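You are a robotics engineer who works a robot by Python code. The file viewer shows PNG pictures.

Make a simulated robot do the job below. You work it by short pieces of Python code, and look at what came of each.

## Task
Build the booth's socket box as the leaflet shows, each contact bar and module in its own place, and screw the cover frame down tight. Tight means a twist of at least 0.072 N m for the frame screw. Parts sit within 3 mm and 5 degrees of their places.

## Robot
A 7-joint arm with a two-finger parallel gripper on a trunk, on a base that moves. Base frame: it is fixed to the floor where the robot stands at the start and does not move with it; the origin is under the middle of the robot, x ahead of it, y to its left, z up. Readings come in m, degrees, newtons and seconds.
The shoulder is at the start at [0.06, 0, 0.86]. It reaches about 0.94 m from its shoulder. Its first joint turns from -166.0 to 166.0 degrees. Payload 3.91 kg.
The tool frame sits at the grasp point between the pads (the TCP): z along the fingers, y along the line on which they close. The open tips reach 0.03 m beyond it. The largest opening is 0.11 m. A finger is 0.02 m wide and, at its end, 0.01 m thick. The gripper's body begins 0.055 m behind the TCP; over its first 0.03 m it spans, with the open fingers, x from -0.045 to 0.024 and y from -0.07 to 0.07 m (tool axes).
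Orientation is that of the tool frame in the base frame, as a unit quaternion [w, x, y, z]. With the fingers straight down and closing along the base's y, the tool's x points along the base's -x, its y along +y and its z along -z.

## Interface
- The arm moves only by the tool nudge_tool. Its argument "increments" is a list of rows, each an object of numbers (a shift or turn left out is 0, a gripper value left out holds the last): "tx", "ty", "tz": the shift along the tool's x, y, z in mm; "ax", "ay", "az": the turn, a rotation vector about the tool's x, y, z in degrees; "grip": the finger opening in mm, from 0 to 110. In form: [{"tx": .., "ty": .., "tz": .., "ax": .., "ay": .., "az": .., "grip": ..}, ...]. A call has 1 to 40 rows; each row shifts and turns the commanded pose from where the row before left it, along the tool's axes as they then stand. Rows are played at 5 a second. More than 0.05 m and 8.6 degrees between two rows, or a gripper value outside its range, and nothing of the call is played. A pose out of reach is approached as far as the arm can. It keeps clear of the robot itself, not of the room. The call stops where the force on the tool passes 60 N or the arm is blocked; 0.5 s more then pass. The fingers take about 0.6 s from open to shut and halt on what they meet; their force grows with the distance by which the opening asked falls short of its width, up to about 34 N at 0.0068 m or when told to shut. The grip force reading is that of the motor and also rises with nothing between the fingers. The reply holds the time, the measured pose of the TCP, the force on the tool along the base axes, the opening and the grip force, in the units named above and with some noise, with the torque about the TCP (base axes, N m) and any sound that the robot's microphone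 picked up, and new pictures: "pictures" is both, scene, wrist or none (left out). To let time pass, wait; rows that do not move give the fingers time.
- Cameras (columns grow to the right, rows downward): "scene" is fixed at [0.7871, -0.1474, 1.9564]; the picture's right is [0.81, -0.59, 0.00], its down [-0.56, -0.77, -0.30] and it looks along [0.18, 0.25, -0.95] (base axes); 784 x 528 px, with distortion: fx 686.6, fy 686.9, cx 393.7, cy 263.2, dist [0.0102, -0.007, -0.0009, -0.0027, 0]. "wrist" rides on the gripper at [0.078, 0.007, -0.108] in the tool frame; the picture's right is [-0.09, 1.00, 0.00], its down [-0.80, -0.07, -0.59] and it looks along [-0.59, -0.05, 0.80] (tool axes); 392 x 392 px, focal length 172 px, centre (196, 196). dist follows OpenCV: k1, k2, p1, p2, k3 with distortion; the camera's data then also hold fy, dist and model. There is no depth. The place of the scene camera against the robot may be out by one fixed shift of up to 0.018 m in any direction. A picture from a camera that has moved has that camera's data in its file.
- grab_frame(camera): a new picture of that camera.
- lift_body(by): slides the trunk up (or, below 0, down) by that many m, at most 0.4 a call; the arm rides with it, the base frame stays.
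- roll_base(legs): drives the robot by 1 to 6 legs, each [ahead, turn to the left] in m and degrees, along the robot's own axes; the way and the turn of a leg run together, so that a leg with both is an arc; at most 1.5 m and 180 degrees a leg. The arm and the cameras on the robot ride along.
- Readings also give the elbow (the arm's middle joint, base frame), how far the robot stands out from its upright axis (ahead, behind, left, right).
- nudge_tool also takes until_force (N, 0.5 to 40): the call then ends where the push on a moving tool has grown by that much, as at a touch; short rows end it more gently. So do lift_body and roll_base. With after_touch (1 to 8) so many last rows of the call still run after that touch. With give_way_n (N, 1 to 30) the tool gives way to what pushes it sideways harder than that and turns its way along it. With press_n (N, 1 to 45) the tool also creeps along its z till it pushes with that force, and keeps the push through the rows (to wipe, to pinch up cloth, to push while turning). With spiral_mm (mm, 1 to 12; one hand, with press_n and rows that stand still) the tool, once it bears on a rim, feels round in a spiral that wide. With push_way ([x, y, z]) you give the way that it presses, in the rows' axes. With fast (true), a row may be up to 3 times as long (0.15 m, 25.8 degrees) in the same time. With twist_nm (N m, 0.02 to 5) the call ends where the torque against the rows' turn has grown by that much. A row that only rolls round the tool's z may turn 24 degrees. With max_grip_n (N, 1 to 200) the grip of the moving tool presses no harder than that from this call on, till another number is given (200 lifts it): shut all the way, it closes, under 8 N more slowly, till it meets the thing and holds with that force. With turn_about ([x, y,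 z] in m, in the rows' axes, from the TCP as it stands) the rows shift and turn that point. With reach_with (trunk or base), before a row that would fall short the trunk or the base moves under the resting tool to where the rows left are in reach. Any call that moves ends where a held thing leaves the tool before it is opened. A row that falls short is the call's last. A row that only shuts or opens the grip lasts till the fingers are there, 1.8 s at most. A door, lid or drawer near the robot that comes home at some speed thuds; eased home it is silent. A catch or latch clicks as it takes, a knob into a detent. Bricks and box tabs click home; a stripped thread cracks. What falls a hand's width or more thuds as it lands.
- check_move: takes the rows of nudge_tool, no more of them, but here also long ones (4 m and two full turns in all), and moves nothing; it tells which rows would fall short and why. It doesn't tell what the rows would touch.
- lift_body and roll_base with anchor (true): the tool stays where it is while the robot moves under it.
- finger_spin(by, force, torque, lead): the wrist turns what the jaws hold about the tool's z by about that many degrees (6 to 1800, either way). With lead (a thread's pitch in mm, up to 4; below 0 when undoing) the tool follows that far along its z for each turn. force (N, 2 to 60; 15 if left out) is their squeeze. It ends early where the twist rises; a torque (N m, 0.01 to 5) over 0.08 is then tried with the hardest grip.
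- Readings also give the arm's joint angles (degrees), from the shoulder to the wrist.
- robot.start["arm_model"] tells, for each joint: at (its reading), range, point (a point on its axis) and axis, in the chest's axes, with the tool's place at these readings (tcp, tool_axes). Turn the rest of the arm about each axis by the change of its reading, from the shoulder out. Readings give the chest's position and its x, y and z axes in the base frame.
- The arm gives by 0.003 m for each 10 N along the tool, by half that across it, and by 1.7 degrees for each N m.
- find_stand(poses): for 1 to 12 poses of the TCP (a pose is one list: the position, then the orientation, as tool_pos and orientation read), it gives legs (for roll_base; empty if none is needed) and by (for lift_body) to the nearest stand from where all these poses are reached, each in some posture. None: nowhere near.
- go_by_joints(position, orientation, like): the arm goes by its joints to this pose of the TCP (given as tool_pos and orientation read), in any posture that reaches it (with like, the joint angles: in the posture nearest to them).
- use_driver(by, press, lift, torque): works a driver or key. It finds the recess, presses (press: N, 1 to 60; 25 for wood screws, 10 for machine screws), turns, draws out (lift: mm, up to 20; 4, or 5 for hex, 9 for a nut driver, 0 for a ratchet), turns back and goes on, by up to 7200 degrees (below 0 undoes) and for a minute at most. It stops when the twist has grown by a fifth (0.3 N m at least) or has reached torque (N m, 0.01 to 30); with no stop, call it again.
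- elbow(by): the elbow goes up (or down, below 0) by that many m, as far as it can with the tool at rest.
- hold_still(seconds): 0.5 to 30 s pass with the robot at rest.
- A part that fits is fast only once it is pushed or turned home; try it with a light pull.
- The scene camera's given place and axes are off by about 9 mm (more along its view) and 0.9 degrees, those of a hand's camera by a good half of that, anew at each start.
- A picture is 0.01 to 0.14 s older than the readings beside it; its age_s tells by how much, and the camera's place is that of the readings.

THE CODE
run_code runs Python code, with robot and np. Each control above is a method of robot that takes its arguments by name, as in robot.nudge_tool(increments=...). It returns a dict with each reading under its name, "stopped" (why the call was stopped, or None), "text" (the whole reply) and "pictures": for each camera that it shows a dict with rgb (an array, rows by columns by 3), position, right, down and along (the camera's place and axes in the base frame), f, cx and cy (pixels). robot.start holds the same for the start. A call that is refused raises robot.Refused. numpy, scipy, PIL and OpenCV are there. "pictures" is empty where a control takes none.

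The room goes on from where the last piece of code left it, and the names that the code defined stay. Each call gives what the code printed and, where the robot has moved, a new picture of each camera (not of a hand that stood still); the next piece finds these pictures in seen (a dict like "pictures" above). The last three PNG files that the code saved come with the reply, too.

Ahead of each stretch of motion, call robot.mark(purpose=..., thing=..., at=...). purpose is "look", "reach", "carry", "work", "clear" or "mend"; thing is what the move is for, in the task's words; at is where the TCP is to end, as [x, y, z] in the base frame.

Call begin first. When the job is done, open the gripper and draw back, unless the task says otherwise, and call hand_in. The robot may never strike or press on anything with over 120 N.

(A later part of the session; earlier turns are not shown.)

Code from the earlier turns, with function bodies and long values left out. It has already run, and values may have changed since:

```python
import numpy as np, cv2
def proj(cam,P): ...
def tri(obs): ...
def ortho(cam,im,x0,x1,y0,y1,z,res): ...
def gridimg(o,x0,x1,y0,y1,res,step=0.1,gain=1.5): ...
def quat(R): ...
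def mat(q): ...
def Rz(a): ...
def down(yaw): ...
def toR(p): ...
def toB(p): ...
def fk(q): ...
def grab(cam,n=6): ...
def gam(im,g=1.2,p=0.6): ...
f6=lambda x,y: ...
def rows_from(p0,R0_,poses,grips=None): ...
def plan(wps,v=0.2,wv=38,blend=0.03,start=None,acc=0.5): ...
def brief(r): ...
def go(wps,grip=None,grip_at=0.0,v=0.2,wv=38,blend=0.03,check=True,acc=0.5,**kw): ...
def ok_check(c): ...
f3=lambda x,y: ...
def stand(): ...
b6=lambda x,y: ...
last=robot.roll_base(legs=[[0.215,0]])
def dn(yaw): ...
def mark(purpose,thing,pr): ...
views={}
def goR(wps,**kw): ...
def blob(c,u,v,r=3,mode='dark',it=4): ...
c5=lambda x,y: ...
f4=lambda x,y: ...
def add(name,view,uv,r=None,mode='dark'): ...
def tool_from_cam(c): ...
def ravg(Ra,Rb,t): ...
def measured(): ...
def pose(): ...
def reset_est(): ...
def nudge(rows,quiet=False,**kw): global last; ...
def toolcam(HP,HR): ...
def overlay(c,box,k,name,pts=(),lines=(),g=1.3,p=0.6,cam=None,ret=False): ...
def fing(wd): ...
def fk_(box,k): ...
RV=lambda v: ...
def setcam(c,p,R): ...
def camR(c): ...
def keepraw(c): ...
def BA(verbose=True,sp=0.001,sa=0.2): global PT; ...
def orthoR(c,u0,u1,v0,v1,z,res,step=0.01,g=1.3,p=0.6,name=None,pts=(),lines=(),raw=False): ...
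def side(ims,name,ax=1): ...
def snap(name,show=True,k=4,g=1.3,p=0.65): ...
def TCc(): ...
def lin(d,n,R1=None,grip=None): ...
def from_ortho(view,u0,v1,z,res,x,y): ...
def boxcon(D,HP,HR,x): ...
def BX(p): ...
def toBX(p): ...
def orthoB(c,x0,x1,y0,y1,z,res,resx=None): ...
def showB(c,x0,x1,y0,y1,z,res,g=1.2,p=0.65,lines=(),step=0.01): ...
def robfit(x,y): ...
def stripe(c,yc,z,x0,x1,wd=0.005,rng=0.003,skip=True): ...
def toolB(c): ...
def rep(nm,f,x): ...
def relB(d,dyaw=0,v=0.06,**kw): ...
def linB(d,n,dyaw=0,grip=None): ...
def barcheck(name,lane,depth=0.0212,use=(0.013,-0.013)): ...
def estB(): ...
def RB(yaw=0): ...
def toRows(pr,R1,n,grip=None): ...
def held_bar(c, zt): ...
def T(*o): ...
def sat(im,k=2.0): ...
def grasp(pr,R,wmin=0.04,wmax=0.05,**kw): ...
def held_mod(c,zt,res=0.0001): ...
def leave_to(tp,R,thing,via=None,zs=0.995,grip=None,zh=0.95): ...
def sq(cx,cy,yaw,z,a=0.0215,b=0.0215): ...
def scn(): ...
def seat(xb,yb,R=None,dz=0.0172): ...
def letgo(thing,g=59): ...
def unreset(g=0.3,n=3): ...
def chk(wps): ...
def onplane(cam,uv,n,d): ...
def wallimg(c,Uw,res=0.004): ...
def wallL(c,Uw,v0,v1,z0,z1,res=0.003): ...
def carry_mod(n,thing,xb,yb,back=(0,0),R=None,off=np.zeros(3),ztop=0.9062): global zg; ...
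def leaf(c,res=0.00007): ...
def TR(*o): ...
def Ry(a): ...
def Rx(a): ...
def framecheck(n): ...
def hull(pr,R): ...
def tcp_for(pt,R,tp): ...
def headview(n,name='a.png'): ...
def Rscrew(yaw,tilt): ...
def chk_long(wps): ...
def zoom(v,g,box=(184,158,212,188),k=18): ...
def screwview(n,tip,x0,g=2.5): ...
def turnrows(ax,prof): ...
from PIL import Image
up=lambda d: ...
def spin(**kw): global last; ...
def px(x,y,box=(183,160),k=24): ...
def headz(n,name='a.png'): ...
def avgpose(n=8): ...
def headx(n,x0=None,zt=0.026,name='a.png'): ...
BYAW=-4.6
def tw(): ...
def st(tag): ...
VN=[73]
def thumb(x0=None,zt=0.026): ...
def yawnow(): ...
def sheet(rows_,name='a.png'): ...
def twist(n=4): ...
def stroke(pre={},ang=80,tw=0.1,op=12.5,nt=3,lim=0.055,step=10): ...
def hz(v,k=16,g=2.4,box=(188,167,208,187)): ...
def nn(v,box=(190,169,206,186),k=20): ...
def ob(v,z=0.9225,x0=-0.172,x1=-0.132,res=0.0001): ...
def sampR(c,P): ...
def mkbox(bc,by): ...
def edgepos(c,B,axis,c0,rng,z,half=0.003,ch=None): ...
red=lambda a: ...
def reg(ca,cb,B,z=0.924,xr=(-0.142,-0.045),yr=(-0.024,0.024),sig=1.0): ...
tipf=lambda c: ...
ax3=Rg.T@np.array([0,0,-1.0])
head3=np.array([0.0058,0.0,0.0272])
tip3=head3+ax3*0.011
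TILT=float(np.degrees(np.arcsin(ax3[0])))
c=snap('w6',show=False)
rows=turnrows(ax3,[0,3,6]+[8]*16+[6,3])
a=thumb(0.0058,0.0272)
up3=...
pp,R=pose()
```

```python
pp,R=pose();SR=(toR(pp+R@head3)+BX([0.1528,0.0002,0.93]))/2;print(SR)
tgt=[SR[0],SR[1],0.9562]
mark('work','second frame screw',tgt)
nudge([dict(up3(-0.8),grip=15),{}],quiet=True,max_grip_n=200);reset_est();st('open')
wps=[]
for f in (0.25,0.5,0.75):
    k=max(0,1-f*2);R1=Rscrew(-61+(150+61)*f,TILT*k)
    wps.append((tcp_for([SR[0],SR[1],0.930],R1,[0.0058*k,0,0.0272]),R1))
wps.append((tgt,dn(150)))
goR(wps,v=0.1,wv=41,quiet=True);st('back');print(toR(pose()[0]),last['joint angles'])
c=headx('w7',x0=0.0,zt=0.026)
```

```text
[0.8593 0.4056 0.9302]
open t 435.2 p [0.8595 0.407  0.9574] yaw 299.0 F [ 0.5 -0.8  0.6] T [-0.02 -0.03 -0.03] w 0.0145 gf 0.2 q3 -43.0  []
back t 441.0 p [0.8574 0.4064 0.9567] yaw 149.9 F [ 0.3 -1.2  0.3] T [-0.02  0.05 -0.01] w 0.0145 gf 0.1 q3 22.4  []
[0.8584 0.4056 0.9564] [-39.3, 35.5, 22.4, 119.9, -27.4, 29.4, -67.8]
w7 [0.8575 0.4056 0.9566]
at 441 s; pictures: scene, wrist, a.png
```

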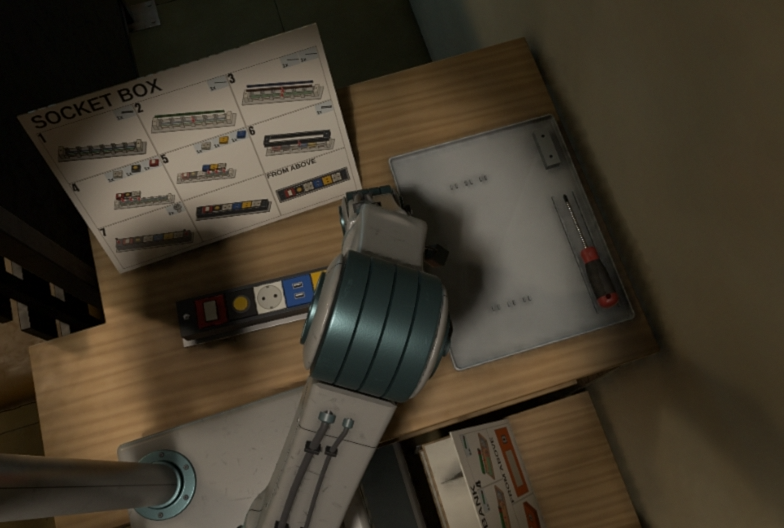

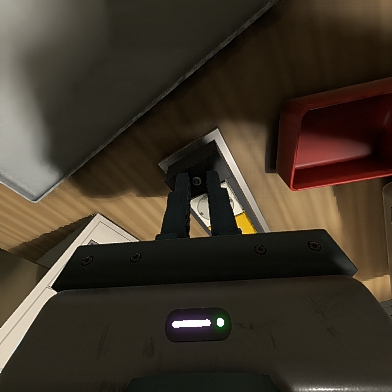

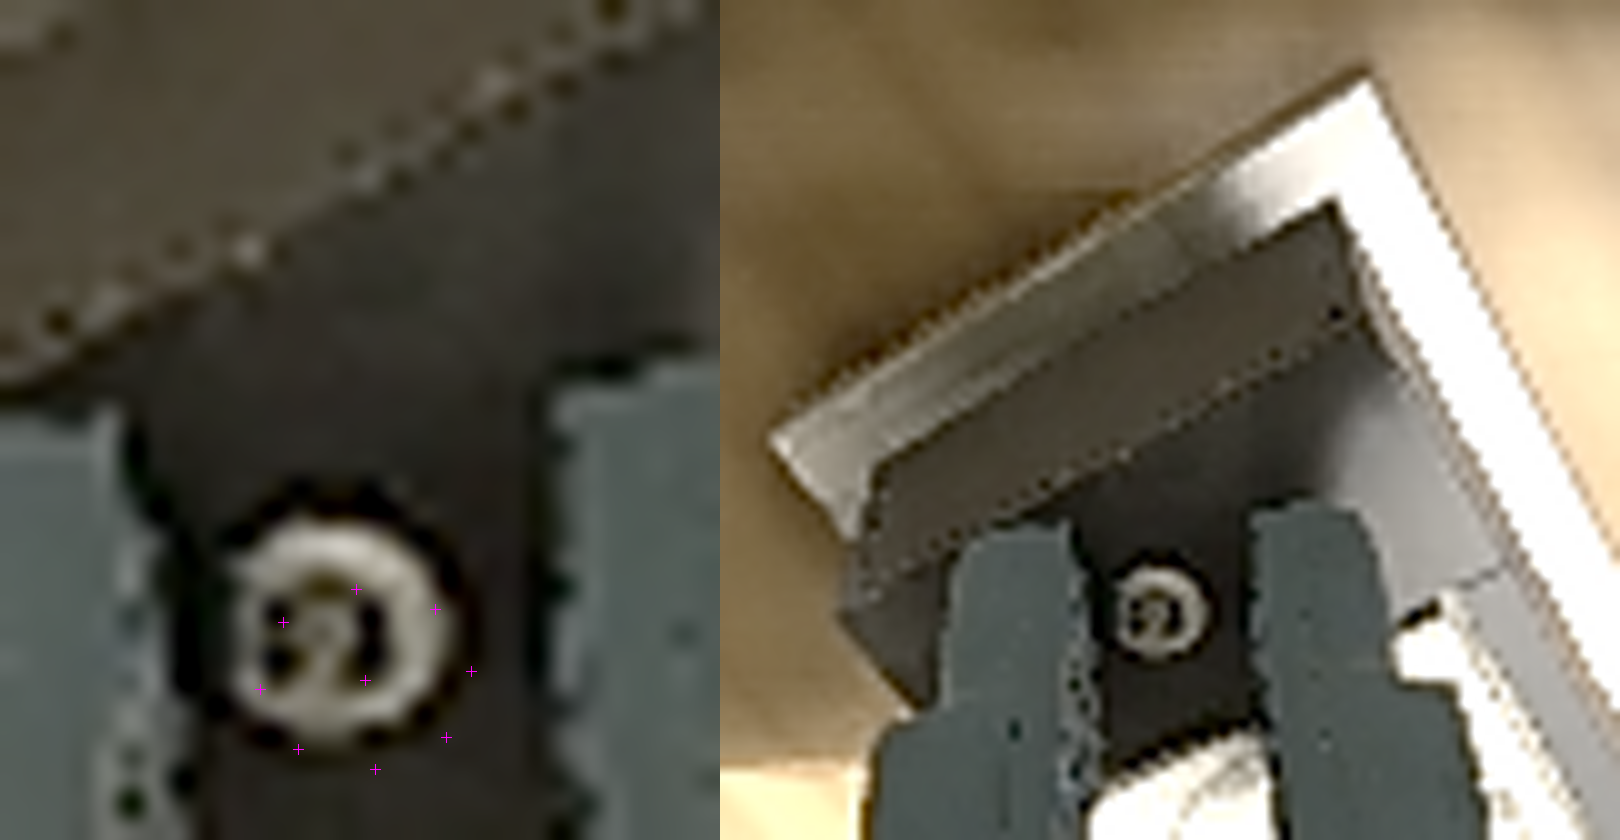

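```python
X0=0.0;TA=[0.0,0,0.027];TOT=[146.0]
def lstroke(pre={},ang=180,tw=0.1,op=15,lead=0.7):
    ims=[]
    nudge([dict(pre,grip=0)]+([{},{}] if pre else []),quiet=True);st(' shut')
    if not 0.006<last['gripper_width']<0.0088: return False,[thumb()]
    n=int(np.ceil(ang/15));y0=yawnow()
    nudge([dict(az=ang/n,tz=lead*ang/n/360)]*n,quiet=True,twist_nm=tw);st(' fwd ');ims.append(thumb());TOT[0]+=(y0-yawnow())%360
    if last['stopped'] or not 0.006<last['gripper_width']<0.0088: return False,ims
    nudge([dict(grip=op)],quiet=True);ims.append(thumb())
    n=int(np.ceil(ang/20))
    nudge([dict(az=-ang/n)]*n,quiet=True);st(' back');ims.append(thumb())
    return not last['stopped'],ims
ok,ims=lstroke(pre=dict(tx=1.6,ty=-0.9));sheet([ims]);reset_est();print(TOT,VN)
```

```text
shut t 441.7 p [0.8587 0.4059 0.9548] yaw 149.9 F [-1.3  0.6  0.6] T [ 0.06  0.07 -0.02] w 0.0073 gf 34.1 q3 22.5  []
 fwd  t 444.5 p [0.8603 0.4053 0.9564] yaw 329.8 F [-2.3  0.6  0.5] T [ 0.01  0.06 -0.03] w 0.0074 gf 33.7 q3 -21.8  []
 back t 447.4 p [0.8595 0.4077 0.9578] yaw 150.6 F [-0.3 -0.3 -0.3] T [-0.02 -0.02 -0.06] w 0.0145 gf 0.1 q3 22.9  []
[np.float64(326.10469528727697)] [100]
at 447 s; pictures: scene, wrist, a.png
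```

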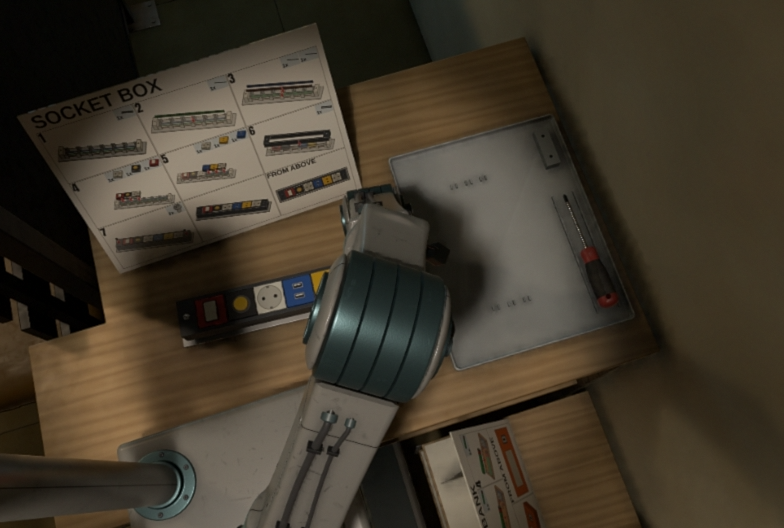

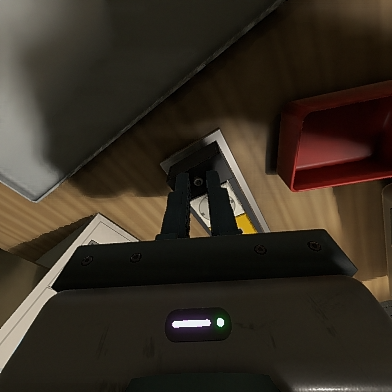

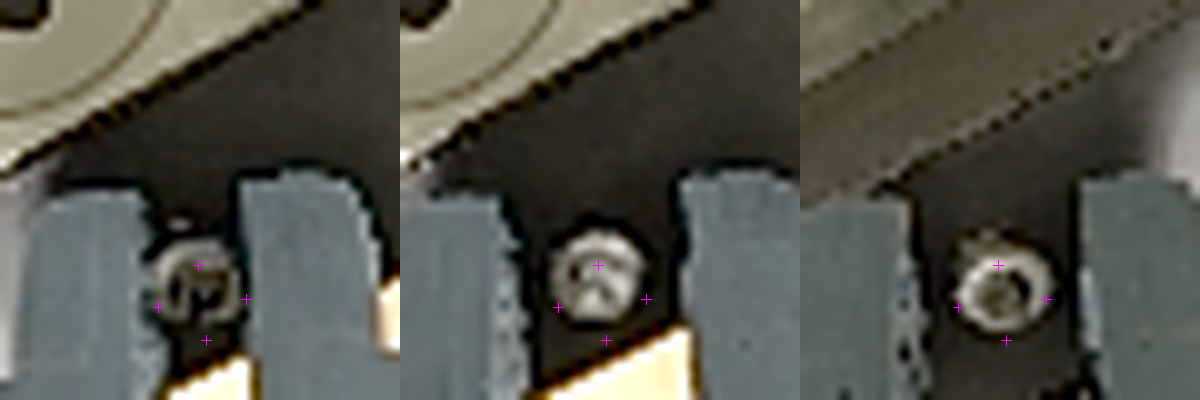

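```python
out=[]
for k in range(4):
    ok,ims=lstroke(pre=dict(tx=-0.6) if k==0 else {},lead=0.6);out.append(ims)
    if not ok: break
sheet([[cv2.resize(i,(300,300)) for i in r] for r in out]);reset_est();print(TOT,VN)
```

```text
shut t 448.3 p [0.8596 0.4064 0.9579] yaw 149.9 F [ 0.4 -1.9  0. ] T [-0.06  0.    0.04] w 0.0077 gf 34.4 q3 22.7  []
 fwd  t 451.3 p [0.8595 0.4058 0.9559] yaw 329.8 F [-2.3  2.6  0.6] T [0.09 0.04 0.  ] w 0.0077 gf 33.4 q3 -22.9  []
 back t 454.1 p [0.8595 0.406  0.957 ] yaw 150.2 F [-0.4 -1.  -0.2] T [-0.01 -0.04 -0.02] w 0.0147 gf 0.1 q3 21.8  []
 shut t 454.6 p [0.8599 0.4056 0.9569] yaw 150.2 F [-0.1 -0.7  0.1] T [-0.02  0.    0.01] w 0.0074 gf 33.7 q3 21.8  []
 fwd  t 457.4 p [0.8591 0.4059 0.9566] yaw 329.8 F [-2.4  3.6 -0.4] T [0.04 0.05 0.01] w 0.0074 gf 33.8 q3 -22.8  []
 back t 460.4 p [0.8606 0.4065 0.957 ] yaw 150.4 F [ 0.5 -0.4 -0.2] T [-0.02  0.02 -0.02] w 0.0155 gf 0.0 q3 21.9  []
 shut t 460.9 p [0.8603 0.4062 0.9569] yaw 150.2 F [-0.3 -0.5  0.2] T [-0.03 -0.01  0.04] w 0.0071 gf 33.8 q3 21.9  []
 fwd  t 463.7 p [0.8601 0.4065 0.9574] yaw 329.9 F [-0.6 -0.7  1. ] T [-0.02  0.03 -0.01] w 0.0072 gf 34.1 q3 -22.4  []
 back t 467.1 p [0.8603 0.4064 0.9558] yaw 150.5 F [ 0.6 -0.3 -0.2] T [ 0.   -0.01  0.02] w 0.0145 gf 0.0 q3 22.2  []
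 shut t 468.1 p [0.8604 0.4066 0.9558] yaw 150.2 F [-0.1 -0.3  0. ] T [-0.   -0.02  0.01] w 0.0075 gf 34.1 q3 22.2  []
 fwd  t 471.0 p [0.8595 0.4057 0.9562] yaw 329.7 F [-0.4 -0.4  0.8] T [-0.01  0.03  0.03] w 0.0075 gf 33.8 q3 -22.3  []
 back t 473.7 p [0.8597 0.4059 0.9574] yaw 150.2 F [-0.1 -0.1 -0.2] T [0. 0. 0.] w 0.0145 gf 0.0 q3 23.0  []
[np.float64(1047.2908890763654)] [112]
at 474 s; pictures: scene, wrist, a.png
```

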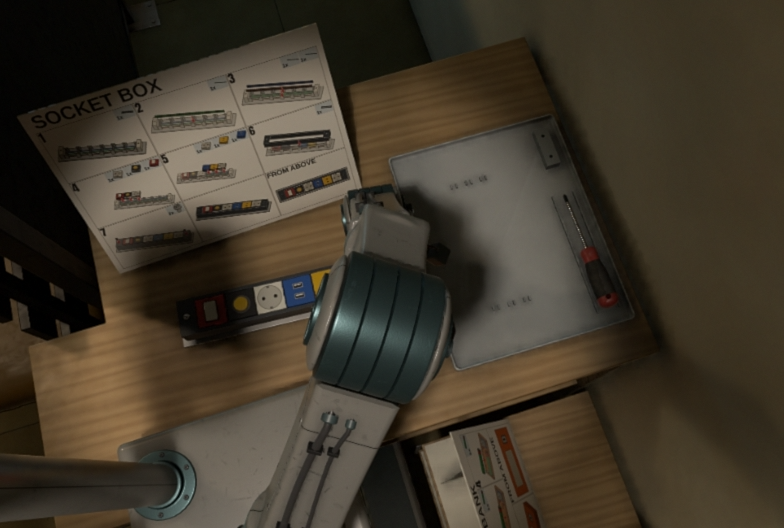

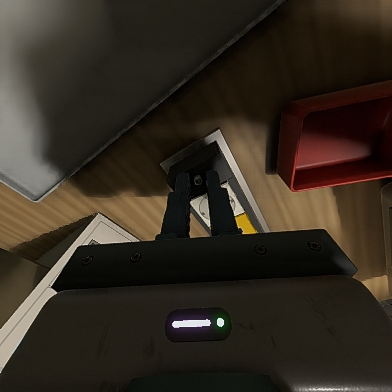

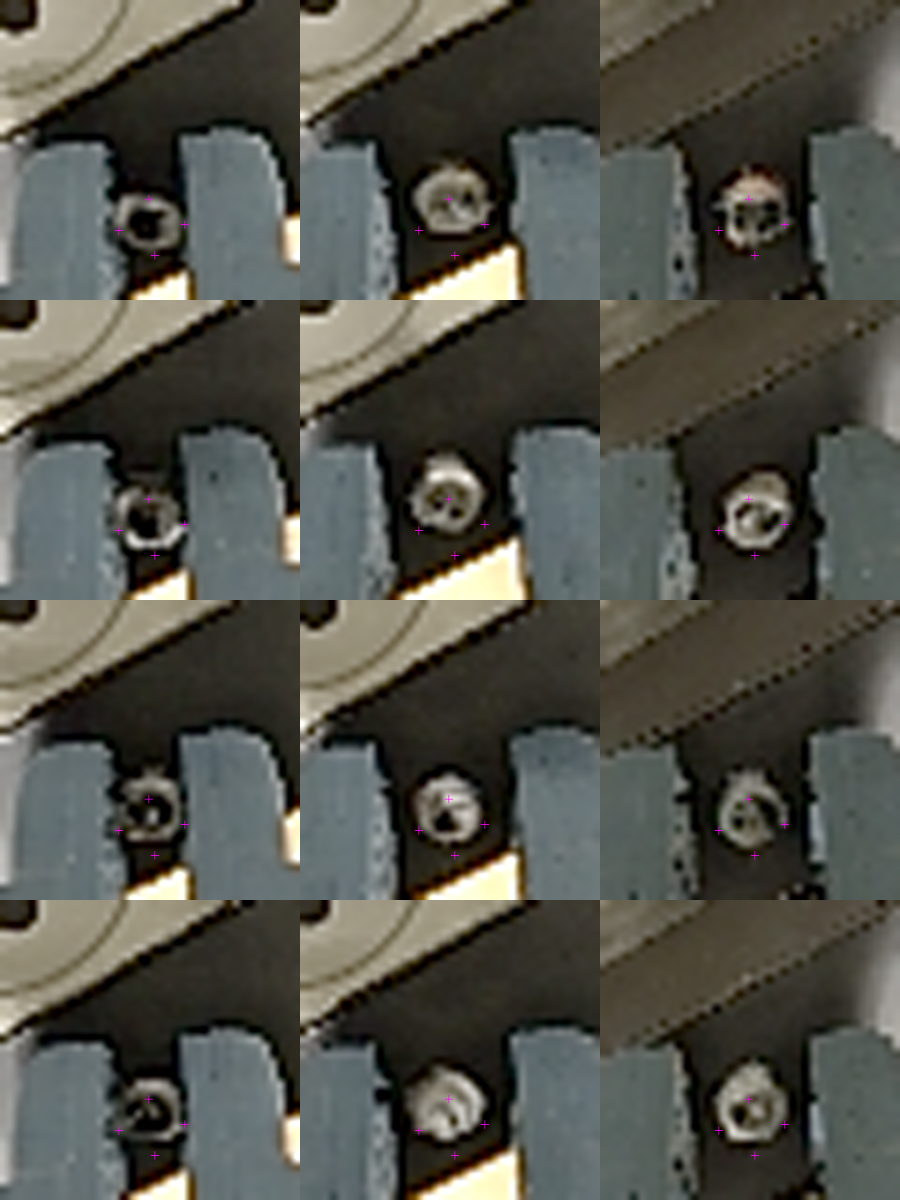

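```python
out=[]
for k in range(4):
    ok,ims=lstroke(pre=dict(tz=1.5) if k==0 else {},lead=0.0);out.append(ims)
    zs=[views['v%d'%(VN[0]-j)]['tool'][0][2] for j in(1,2,3)];print('   z',np.round(zs,4),np.mean(zs).round(4))
    if not ok or np.mean(zs)<0.9543: break
sheet([[cv2.resize(i,(300,300)) for i in r] for r in out]);reset_est();print(TOT,VN)
```

```text
shut t 474.4 p [0.8606 0.4058 0.9564] yaw 150.2 F [0.4 0.2 1.8] T [0.01 0.   0.01] w 0.0074 gf 33.9 q3 22.8  []
 fwd  t 477.5 p [0.8604 0.4061 0.9561] yaw 329.7 F [-2.5 -1.3  0.8] T [-0.01  0.07 -0.01] w 0.0074 gf 34.3 q3 -22.2  []
 back t 480.3 p [0.8606 0.4056 0.9555] yaw 150.5 F [-0.5 -0.1  0.3] T [-0.    0.01  0.02] w 0.0154 gf 0.0 q3 22.1  []
   z [0.9558 0.9555 0.9551] 0.9555
 shut t 480.8 p [0.86   0.4056 0.9556] yaw 150.1 F [ 0.5 -0.7  0.4] T [-0.05 -0.05 -0.01] w 0.0073 gf 33.8 q3 21.9  []
 fwd  t 483.7 p [0.8604 0.4054 0.9553] yaw 329.9 F [0.5 0.5 0.5] T [0.01 0.03 0.03] w 0.0074 gf 33.8 q3 -22.2  []
 back t 486.5 p [0.8608 0.4051 0.9557] yaw 150.5 F [ 0.1  0.4 -0.8] T [ 0.02 -0.02  0.01] w 0.0147 gf 0.1 q3 22.1  []
   z [0.9555 0.9562 0.9559] 0.9559
 shut t 487.0 p [0.8603 0.405  0.9558] yaw 150.1 F [ 0.2 -0.7  0.3] T [ 0.01 -0.02  0.05] w 0.0074 gf 34.0 q3 21.9  []
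 fwd  t 490.6 p [0.8597 0.4063 0.9556] yaw 329.9 F [-0.2 -0.1  0. ] T [-0.   -0.02  0.04] w 0.0074 gf 33.9 q3 -21.8  []
 back t 493.6 p [0.8597 0.4052 0.9554] yaw 150.2 F [-0.1  0.2  0.5] T [0.03 0.03 0.  ] w 0.0153 gf 0.0 q3 22.8  []
   z [0.9558 0.955  0.9552] 0.9554
 shut t 494.1 p [0.86   0.4048 0.9539] yaw 149.8 F [ 0.7 -0.2  0.5] T [ 0.   -0.01  0.01] w 0.0072 gf 34.0 q3 22.6  []
 fwd  t 499.0 p [0.8595 0.4067 0.9551] yaw 329.8 F [-0.6 -0.7  0.8] T [-0.01 -0.    0.03] w 0.0072 gf 34.2 q3 -22.4  []
 back t 502.7 p [0.8593 0.4047 0.9539] yaw 150.4 F [ 0.5 -0.2  1.7] T [-0.02  0.    0.  ] w 0.0154 gf 0.0 q3 23.0  []
   z [0.9541 0.9556 0.9554] 0.955
[np.float64(1768.1054539393435)] [124]
at 503 s; pictures: scene, wrist, a.png
```

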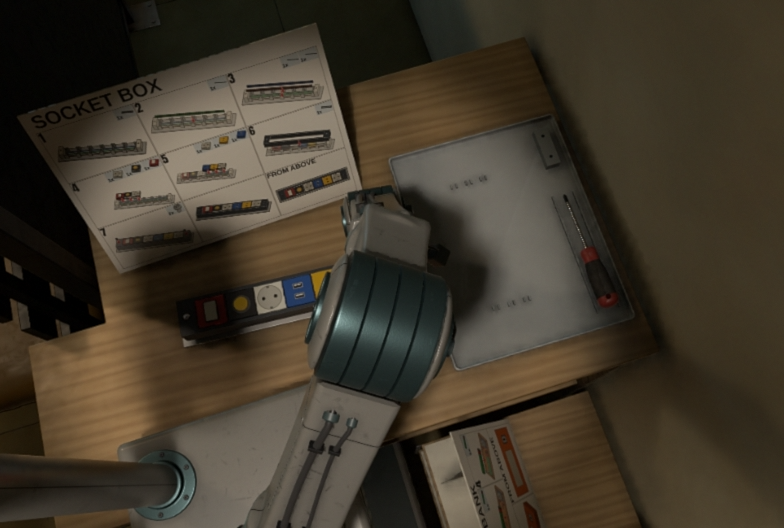

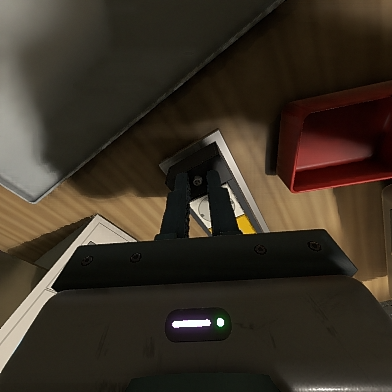

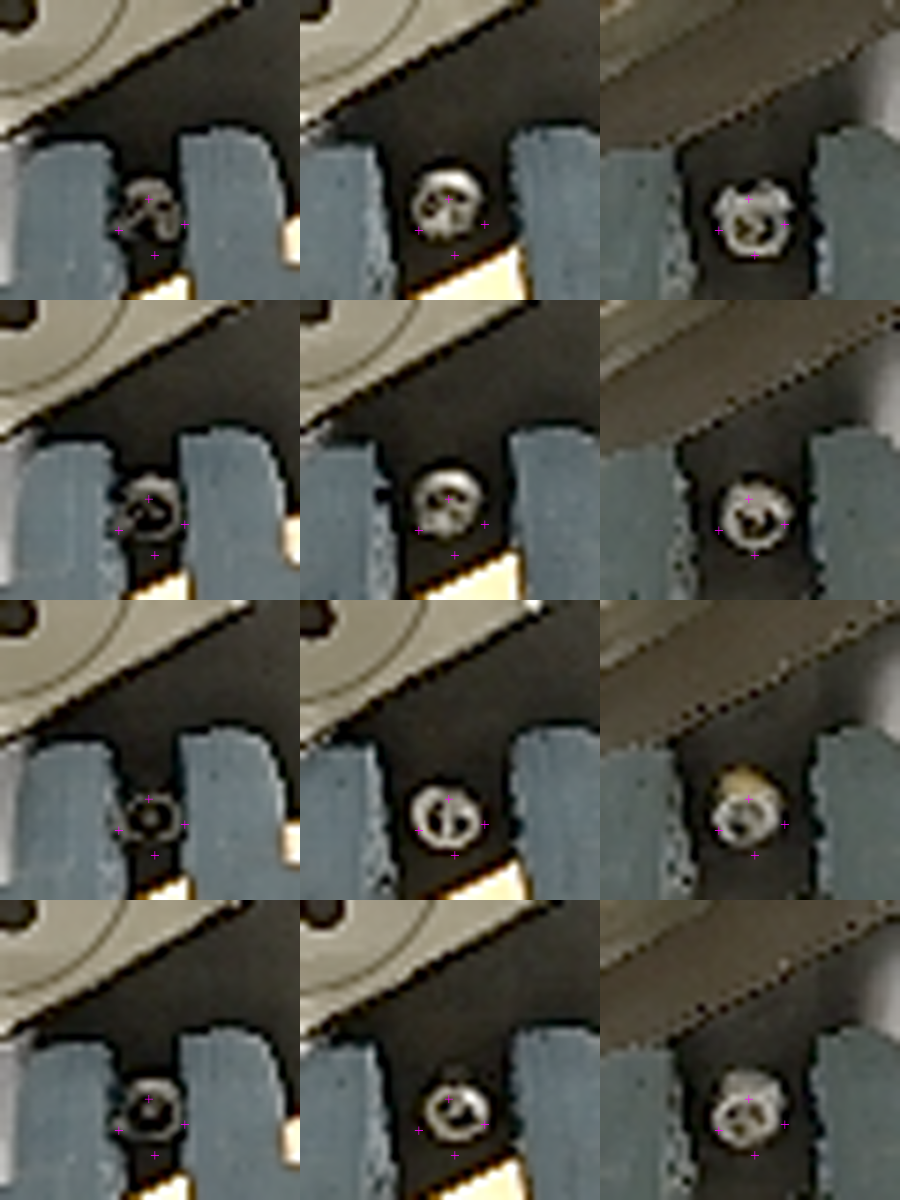

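```python
nudge([dict(tz=-0.8,grip=0),{},{}],quiet=True);st(' shut');y0=yawnow()
nudge([dict(az=114/8)]*8,quiet=True,twist_nm=0.1);st(' fwd ');TOT[0]+=(y0-yawnow())%360
if not last['stopped']:
    X0=0.0055;TA=[X0-0.001,0,0.027]
    nudge([dict(grip=12.5)],quiet=True)
    nudge([dict(tx=-2.2),dict(tx=-2.2)]+[dict(tz=0.5)]*10,quiet=True,until_force=2.0);st('touch')
reset_est();c=headx('w8',zt=0.026);print(TOT)
```

```text
shut t 503.6 p [0.8594 0.4051 0.9542] yaw 149.9 F [ 0.  -0.2  0. ] T [-0.04 -0.04  0.02] w 0.0073 gf 34.5 q3 22.9  []
 fwd  t 505.3 p [0.8603 0.4065 0.9563] yaw 88.5 F [-0.1 -0.4 -0.4] T [0.01 0.01 0.  ] w 0.0001 gf 23.7 q3 7.3 stopped in row 5: the held thing left the tool; the commanded pose is now the measured one []
w8 [0.8602 0.4057 0.9563]
[np.float64(1829.5895300560344)]
at 505 s; pictures: scene, wrist, a.png
```

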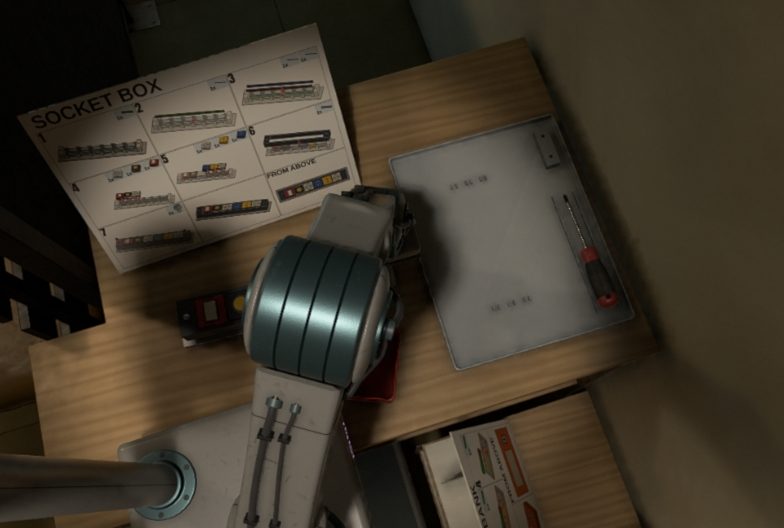

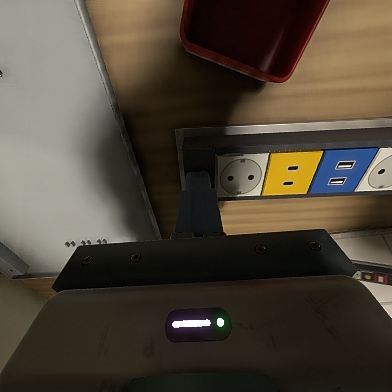

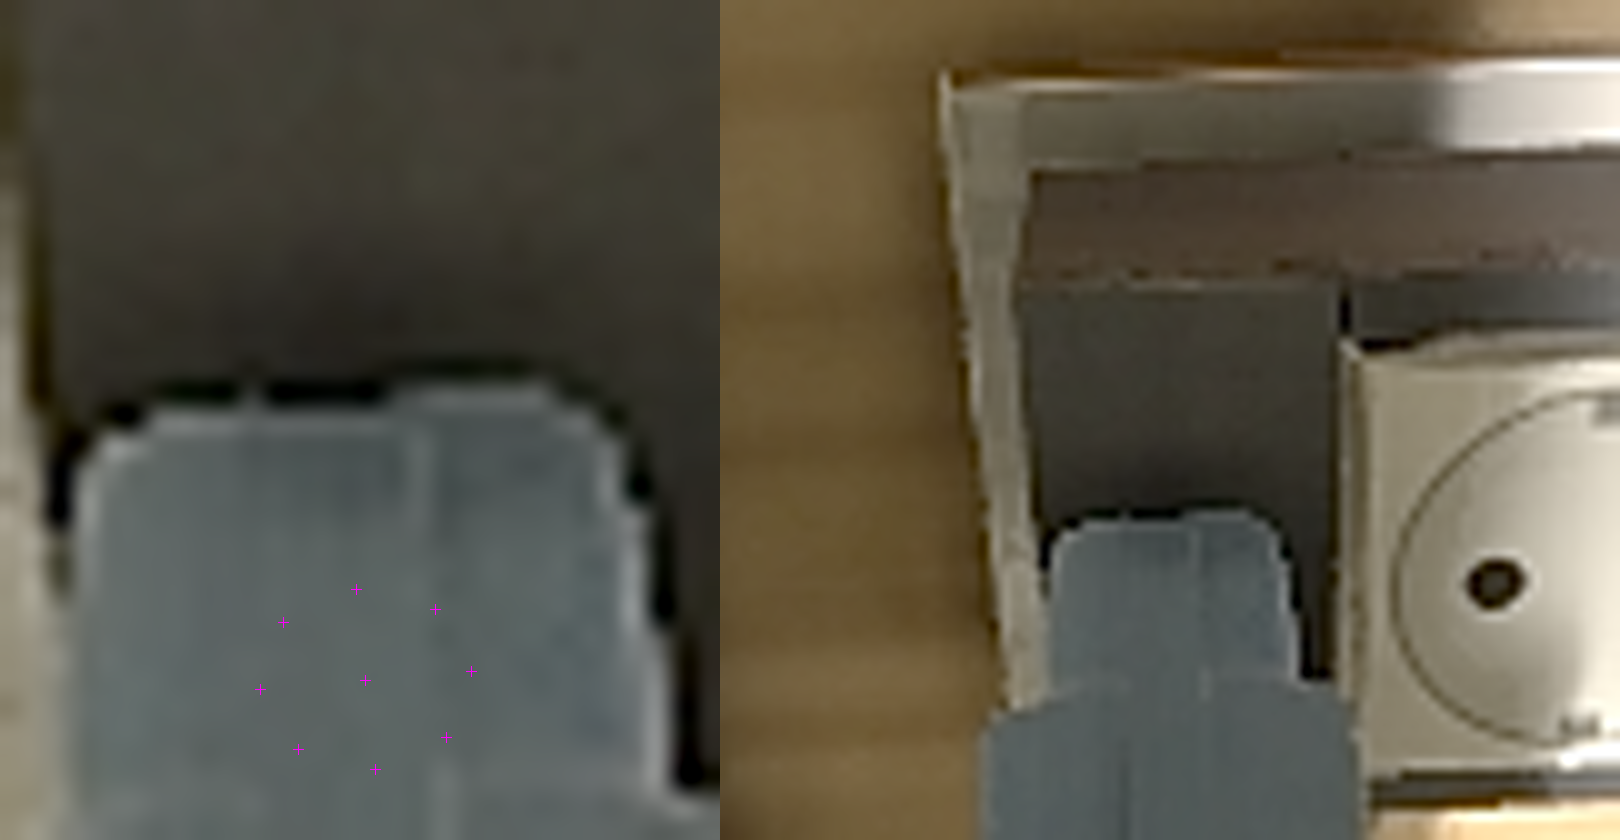

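```python
SR=np.array([0.8601,0.4057]);X0=0.0055;TA=[0.0047,0,0.027]
R1=dn(BYAW+40);t1=tcp_for([SR[0],SR[1],0.9563],R1,[0.0047,0,0])
mark('work','second frame screw',[t1[0],t1[1],0.953])
p_,R_=pose();p_=toR(p_)
goR([((p_+t1)/2+[0,0,0.0015],dn(62)),(t1,R1)],v=0.1,wv=41,grip=12.5,quiet=True)
nudge([dict(tz=0.5)]*12,quiet=True,until_force=2.0);st('touch')
reset_est();c=headx('w9',zt=0.026)
```

```text
touch t 509.8 p [0.864  0.4083 0.9522] yaw 35.5 F [-0.4 -0.7  0.6] T [ 0.01  0.   -0.01] w 0.013 gf 0.1 q3 -5.5 stopped in row 10: the force on the tool changed by as much as was asked; the commanded pose now lies on the row's line, as far along as the tool got []
w9 [0.8639 0.4082 0.9525]
at 510 s; pictures: scene, wrist, a.png
```

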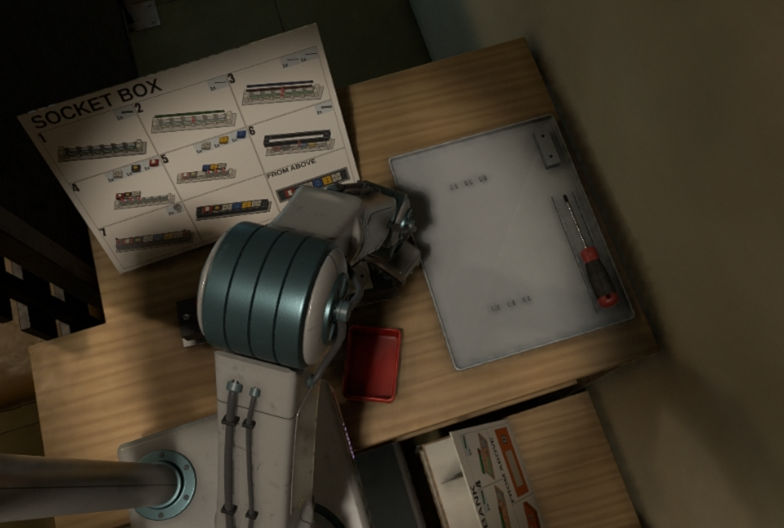

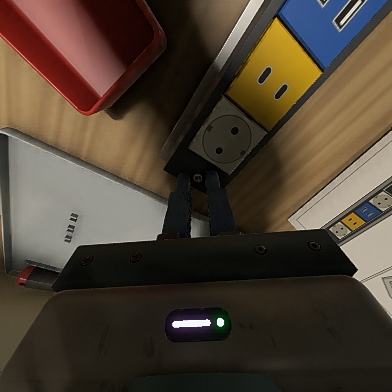

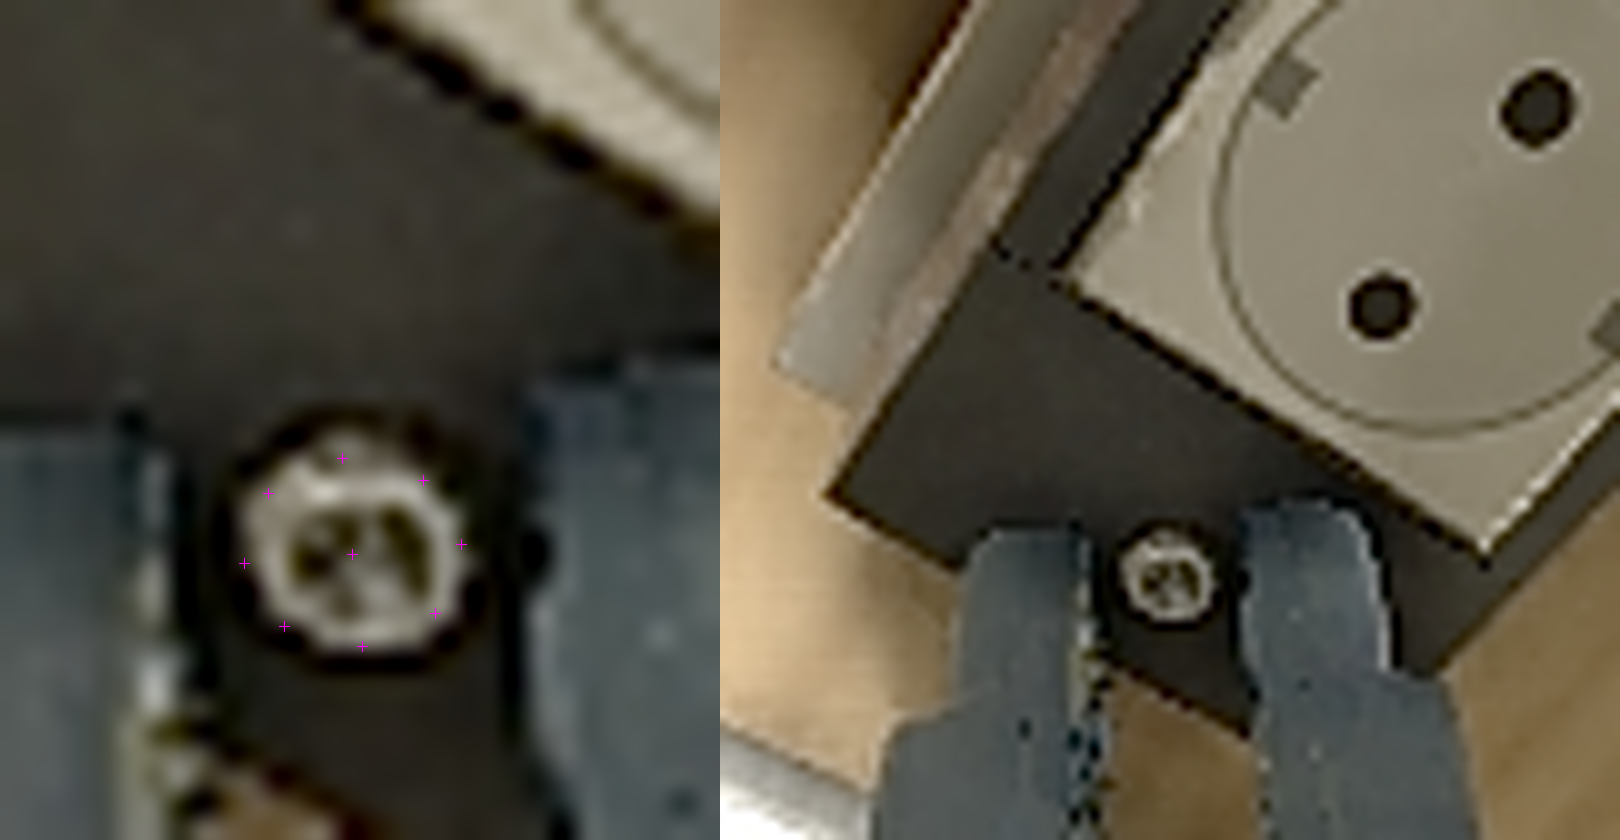

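```python
out=[]
for k in range(4):
    y0=yawnow();ok,ims=stroke(pre=dict(tz=-0.7) if k==0 else {},ang=82,tw=0.12,nt=0,step=14);out.append(ims)
    TOT[0]+=82 if ok else (y0-yawnow())%360
    if not ok: break
sheet([[cv2.resize(i,(300,300)) for i in r] for r in out]);reset_est();print(TOT,VN)
```

```text
shut t 511.0 p [0.8639 0.4087 0.9524] yaw 35.5 F [ 0.5 -0.4 -2.6] T [0. 0. 0.] w 0.0077 gf 33.9 q3 -5.5  []
 fwd  t 512.3 p [0.8639 0.4057 0.9543] yaw 5.6 F [-0.  -0.6  0.8] T [-0.04  0.04 -0.04] w 0.0072 gf 34.3 q3 -12.5 stopped in row 3: the torque grew by the amount asked; the commanded pose is now the measured one []
[np.float64(1859.4842540023865)] [125]
at 512 s; pictures: scene, wrist, a.png
```

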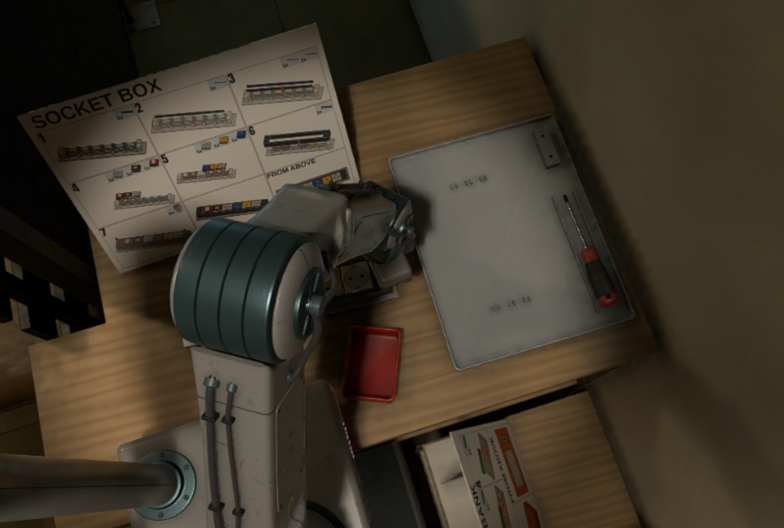

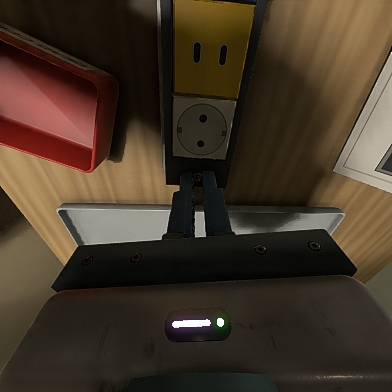

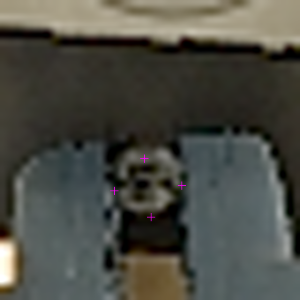

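```python
nudge([dict(az=17)]*3,quiet=True,turn_about=TA,twist_nm=0.16);st(' fwd ');twist(3)
sheet([[thumb()]]);print(last['text'][-300:])
```

```text
fwd  t 513.7 p [0.863  0.4013 0.9538] yaw 314.7 F [-0.2 -1.5  0.3] T [0.02 0.04 0.03] w 0.0072 gf 34.3 q3 -24.2  []
  twist [ 0.024 -0.008  0.002] mean 0.006 F [-1.  -1.2  0.1]
 z of: [130.0, -330.0]
trunk travel left (down, up): [-0.606, 0.004]
robot x, y, heading: [0.5517, -0.1411, -18.2]
stands out: [0.355, 0.251, 0.447, 0.258]
chest position: [0.5513, -0.1363, 1.1611]
chest axes: [[0.9509, -0.3094, 0.0001], [0.3094, 0.9509, -0.0001], [0.0, 0.0001, 1.0]]
stops so far: 1
at 515 s; pictures: scene, wrist, a.png
```

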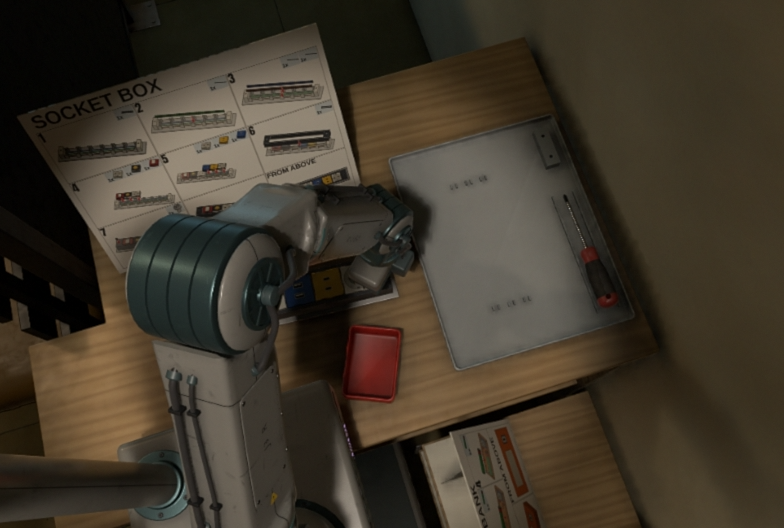

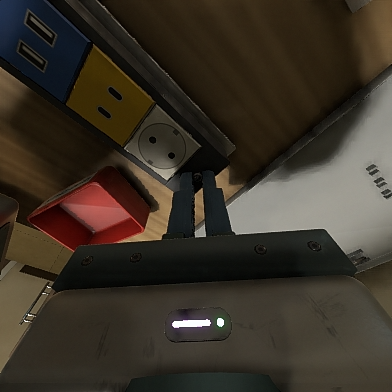

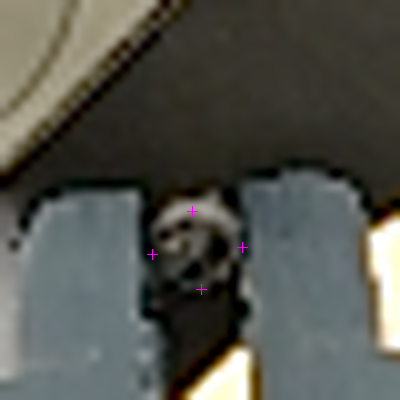

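```python
nudge([dict(grip=12.5)],quiet=True);a=thumb()
nudge([dict(az=-13.5)]*6,quiet=True,turn_about=TA,twist_nm=0.05);st(' back')
rem=(35.5-yawnow()+180)%360-180
if rem>10:
    n=int(np.ceil(rem/14));nudge([dict(az=-rem/n)]*n,quiet=True,turn_about=TA,twist_nm=0.08);st(' back')
b=thumb();reset_est();sheet([[a,b]])
```

```text
back t 517.3 p [0.8625 0.4083 0.9526] yaw 36.1 F [-0.  -0.3 -0.5] T [-0.01 -0.    0.  ] w 0.0123 gf 0.2 q3 -4.0  []
at 517 s; pictures: scene, wrist, a.png
```

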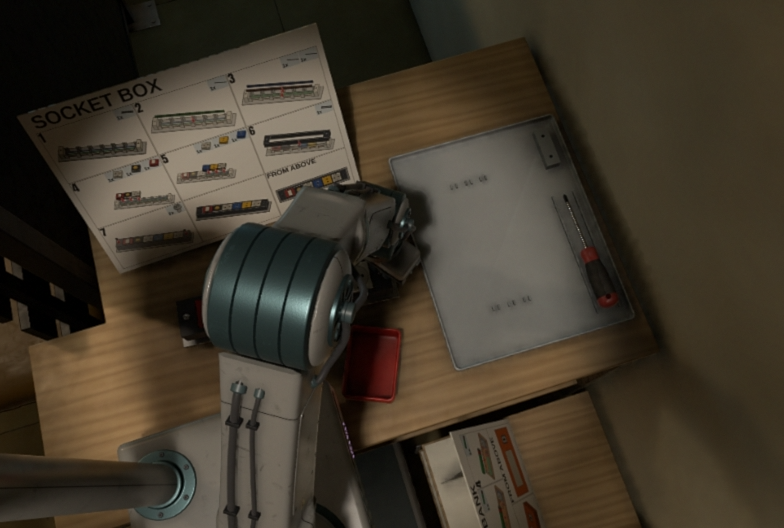

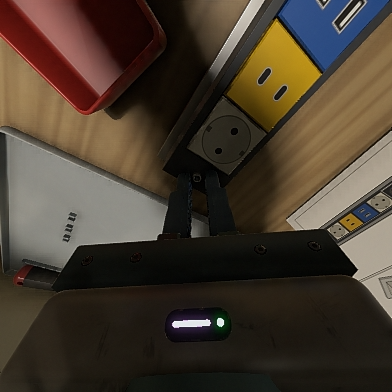

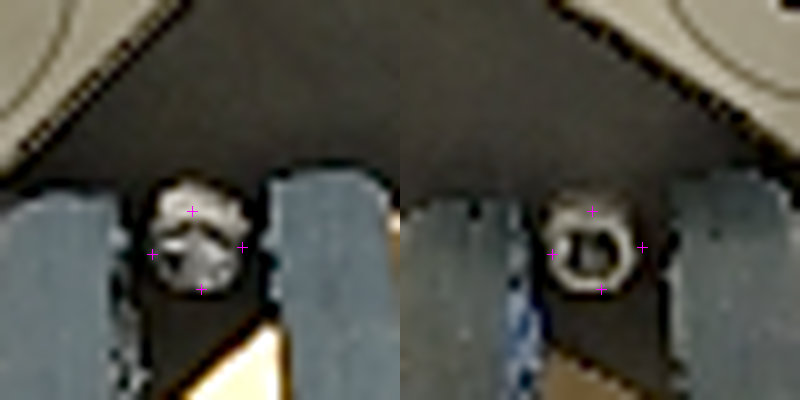

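```python
nudge([dict(grip=0),{},{}],quiet=True);st(' shut')
nudge([dict(az=6)]*7,quiet=True,turn_about=TA,twist_nm=0.10);st(' fwd ');twist(1)
sheet([[thumb()]])
```

```text
shut t 518.3 p [0.8629 0.4083 0.9527] yaw 36.1 F [ 0.7 -0.9  0.6] T [-0.07  0.03  0.05] w 0.0079 gf 34.3 q3 -4.1  []
 fwd  t 519.3 p [0.8638 0.4084 0.9525] yaw 29.5 F [ 1.3 -1.3  0.4] T [-0.   -0.05 -0.05] w 0.0078 gf 33.4 q3 -5.6 stopped in row 3: the torque grew by the amount asked; the commanded pose is now the measured one []
  twist [-0.058] mean -0.058 F [ 1.3 -1.3  0.4]
at 519 s; pictures: scene, wrist, a.png
```

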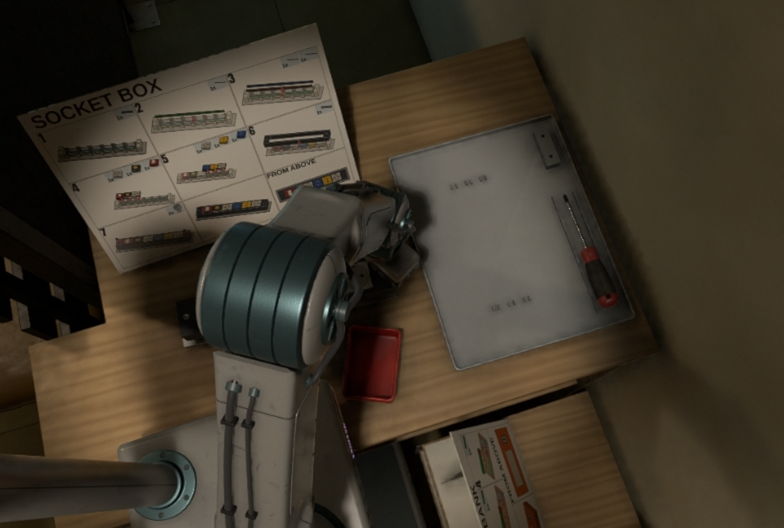

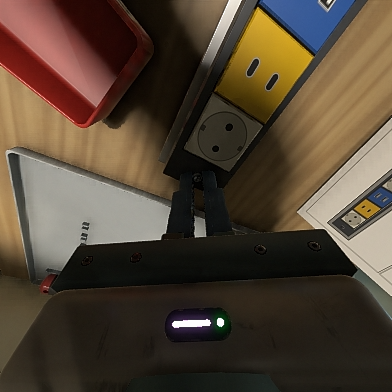

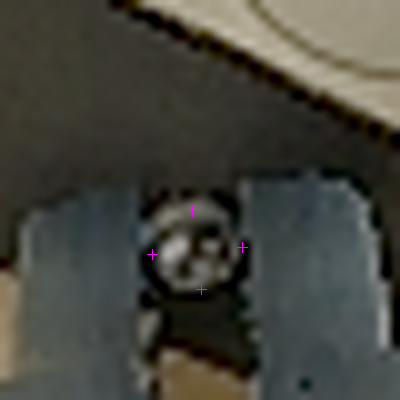

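```python
def finish():
    rows=[dict(az=a) for a in(6,10,10,10,10,8,7,6,4,2)];rows[5]['grip']=12.5
    nudge(rows,quiet=True,turn_about=TA);st(' fin ')
finish();reset_est();sheet([[thumb()]]);print(last['text'][-300:])
s=scn();Image.fromarray(showB(s,-0.2,0.0,-0.05,0.05,0.9255,0.00015,g=3.5,step=0.01)).save('b.png')
```

```text
fin  t 521.7 p [0.8626 0.4028 0.953 ] yaw 316.6 F [-0.4 -0.9 -0.1] T [-0.01  0.01 -0.03] w 0.0128 gf 0.0 q3 -23.1  []
f: [130.0, -330.0]
trunk travel left (down, up): [-0.606, 0.004]
robot x, y, heading: [0.5517, -0.1411, -18.2]
stands out: [0.354, 0.251, 0.447, 0.258]
chest position: [0.5516, -0.1363, 1.1611]
chest axes: [[0.9509, -0.3096, -0.0001], [0.3096, 0.9509, -0.0002], [0.0002, 0.0001, 1.0]]
stops so far: 1
at 522 s; pictures: scene, wrist, a.png, b.png
```

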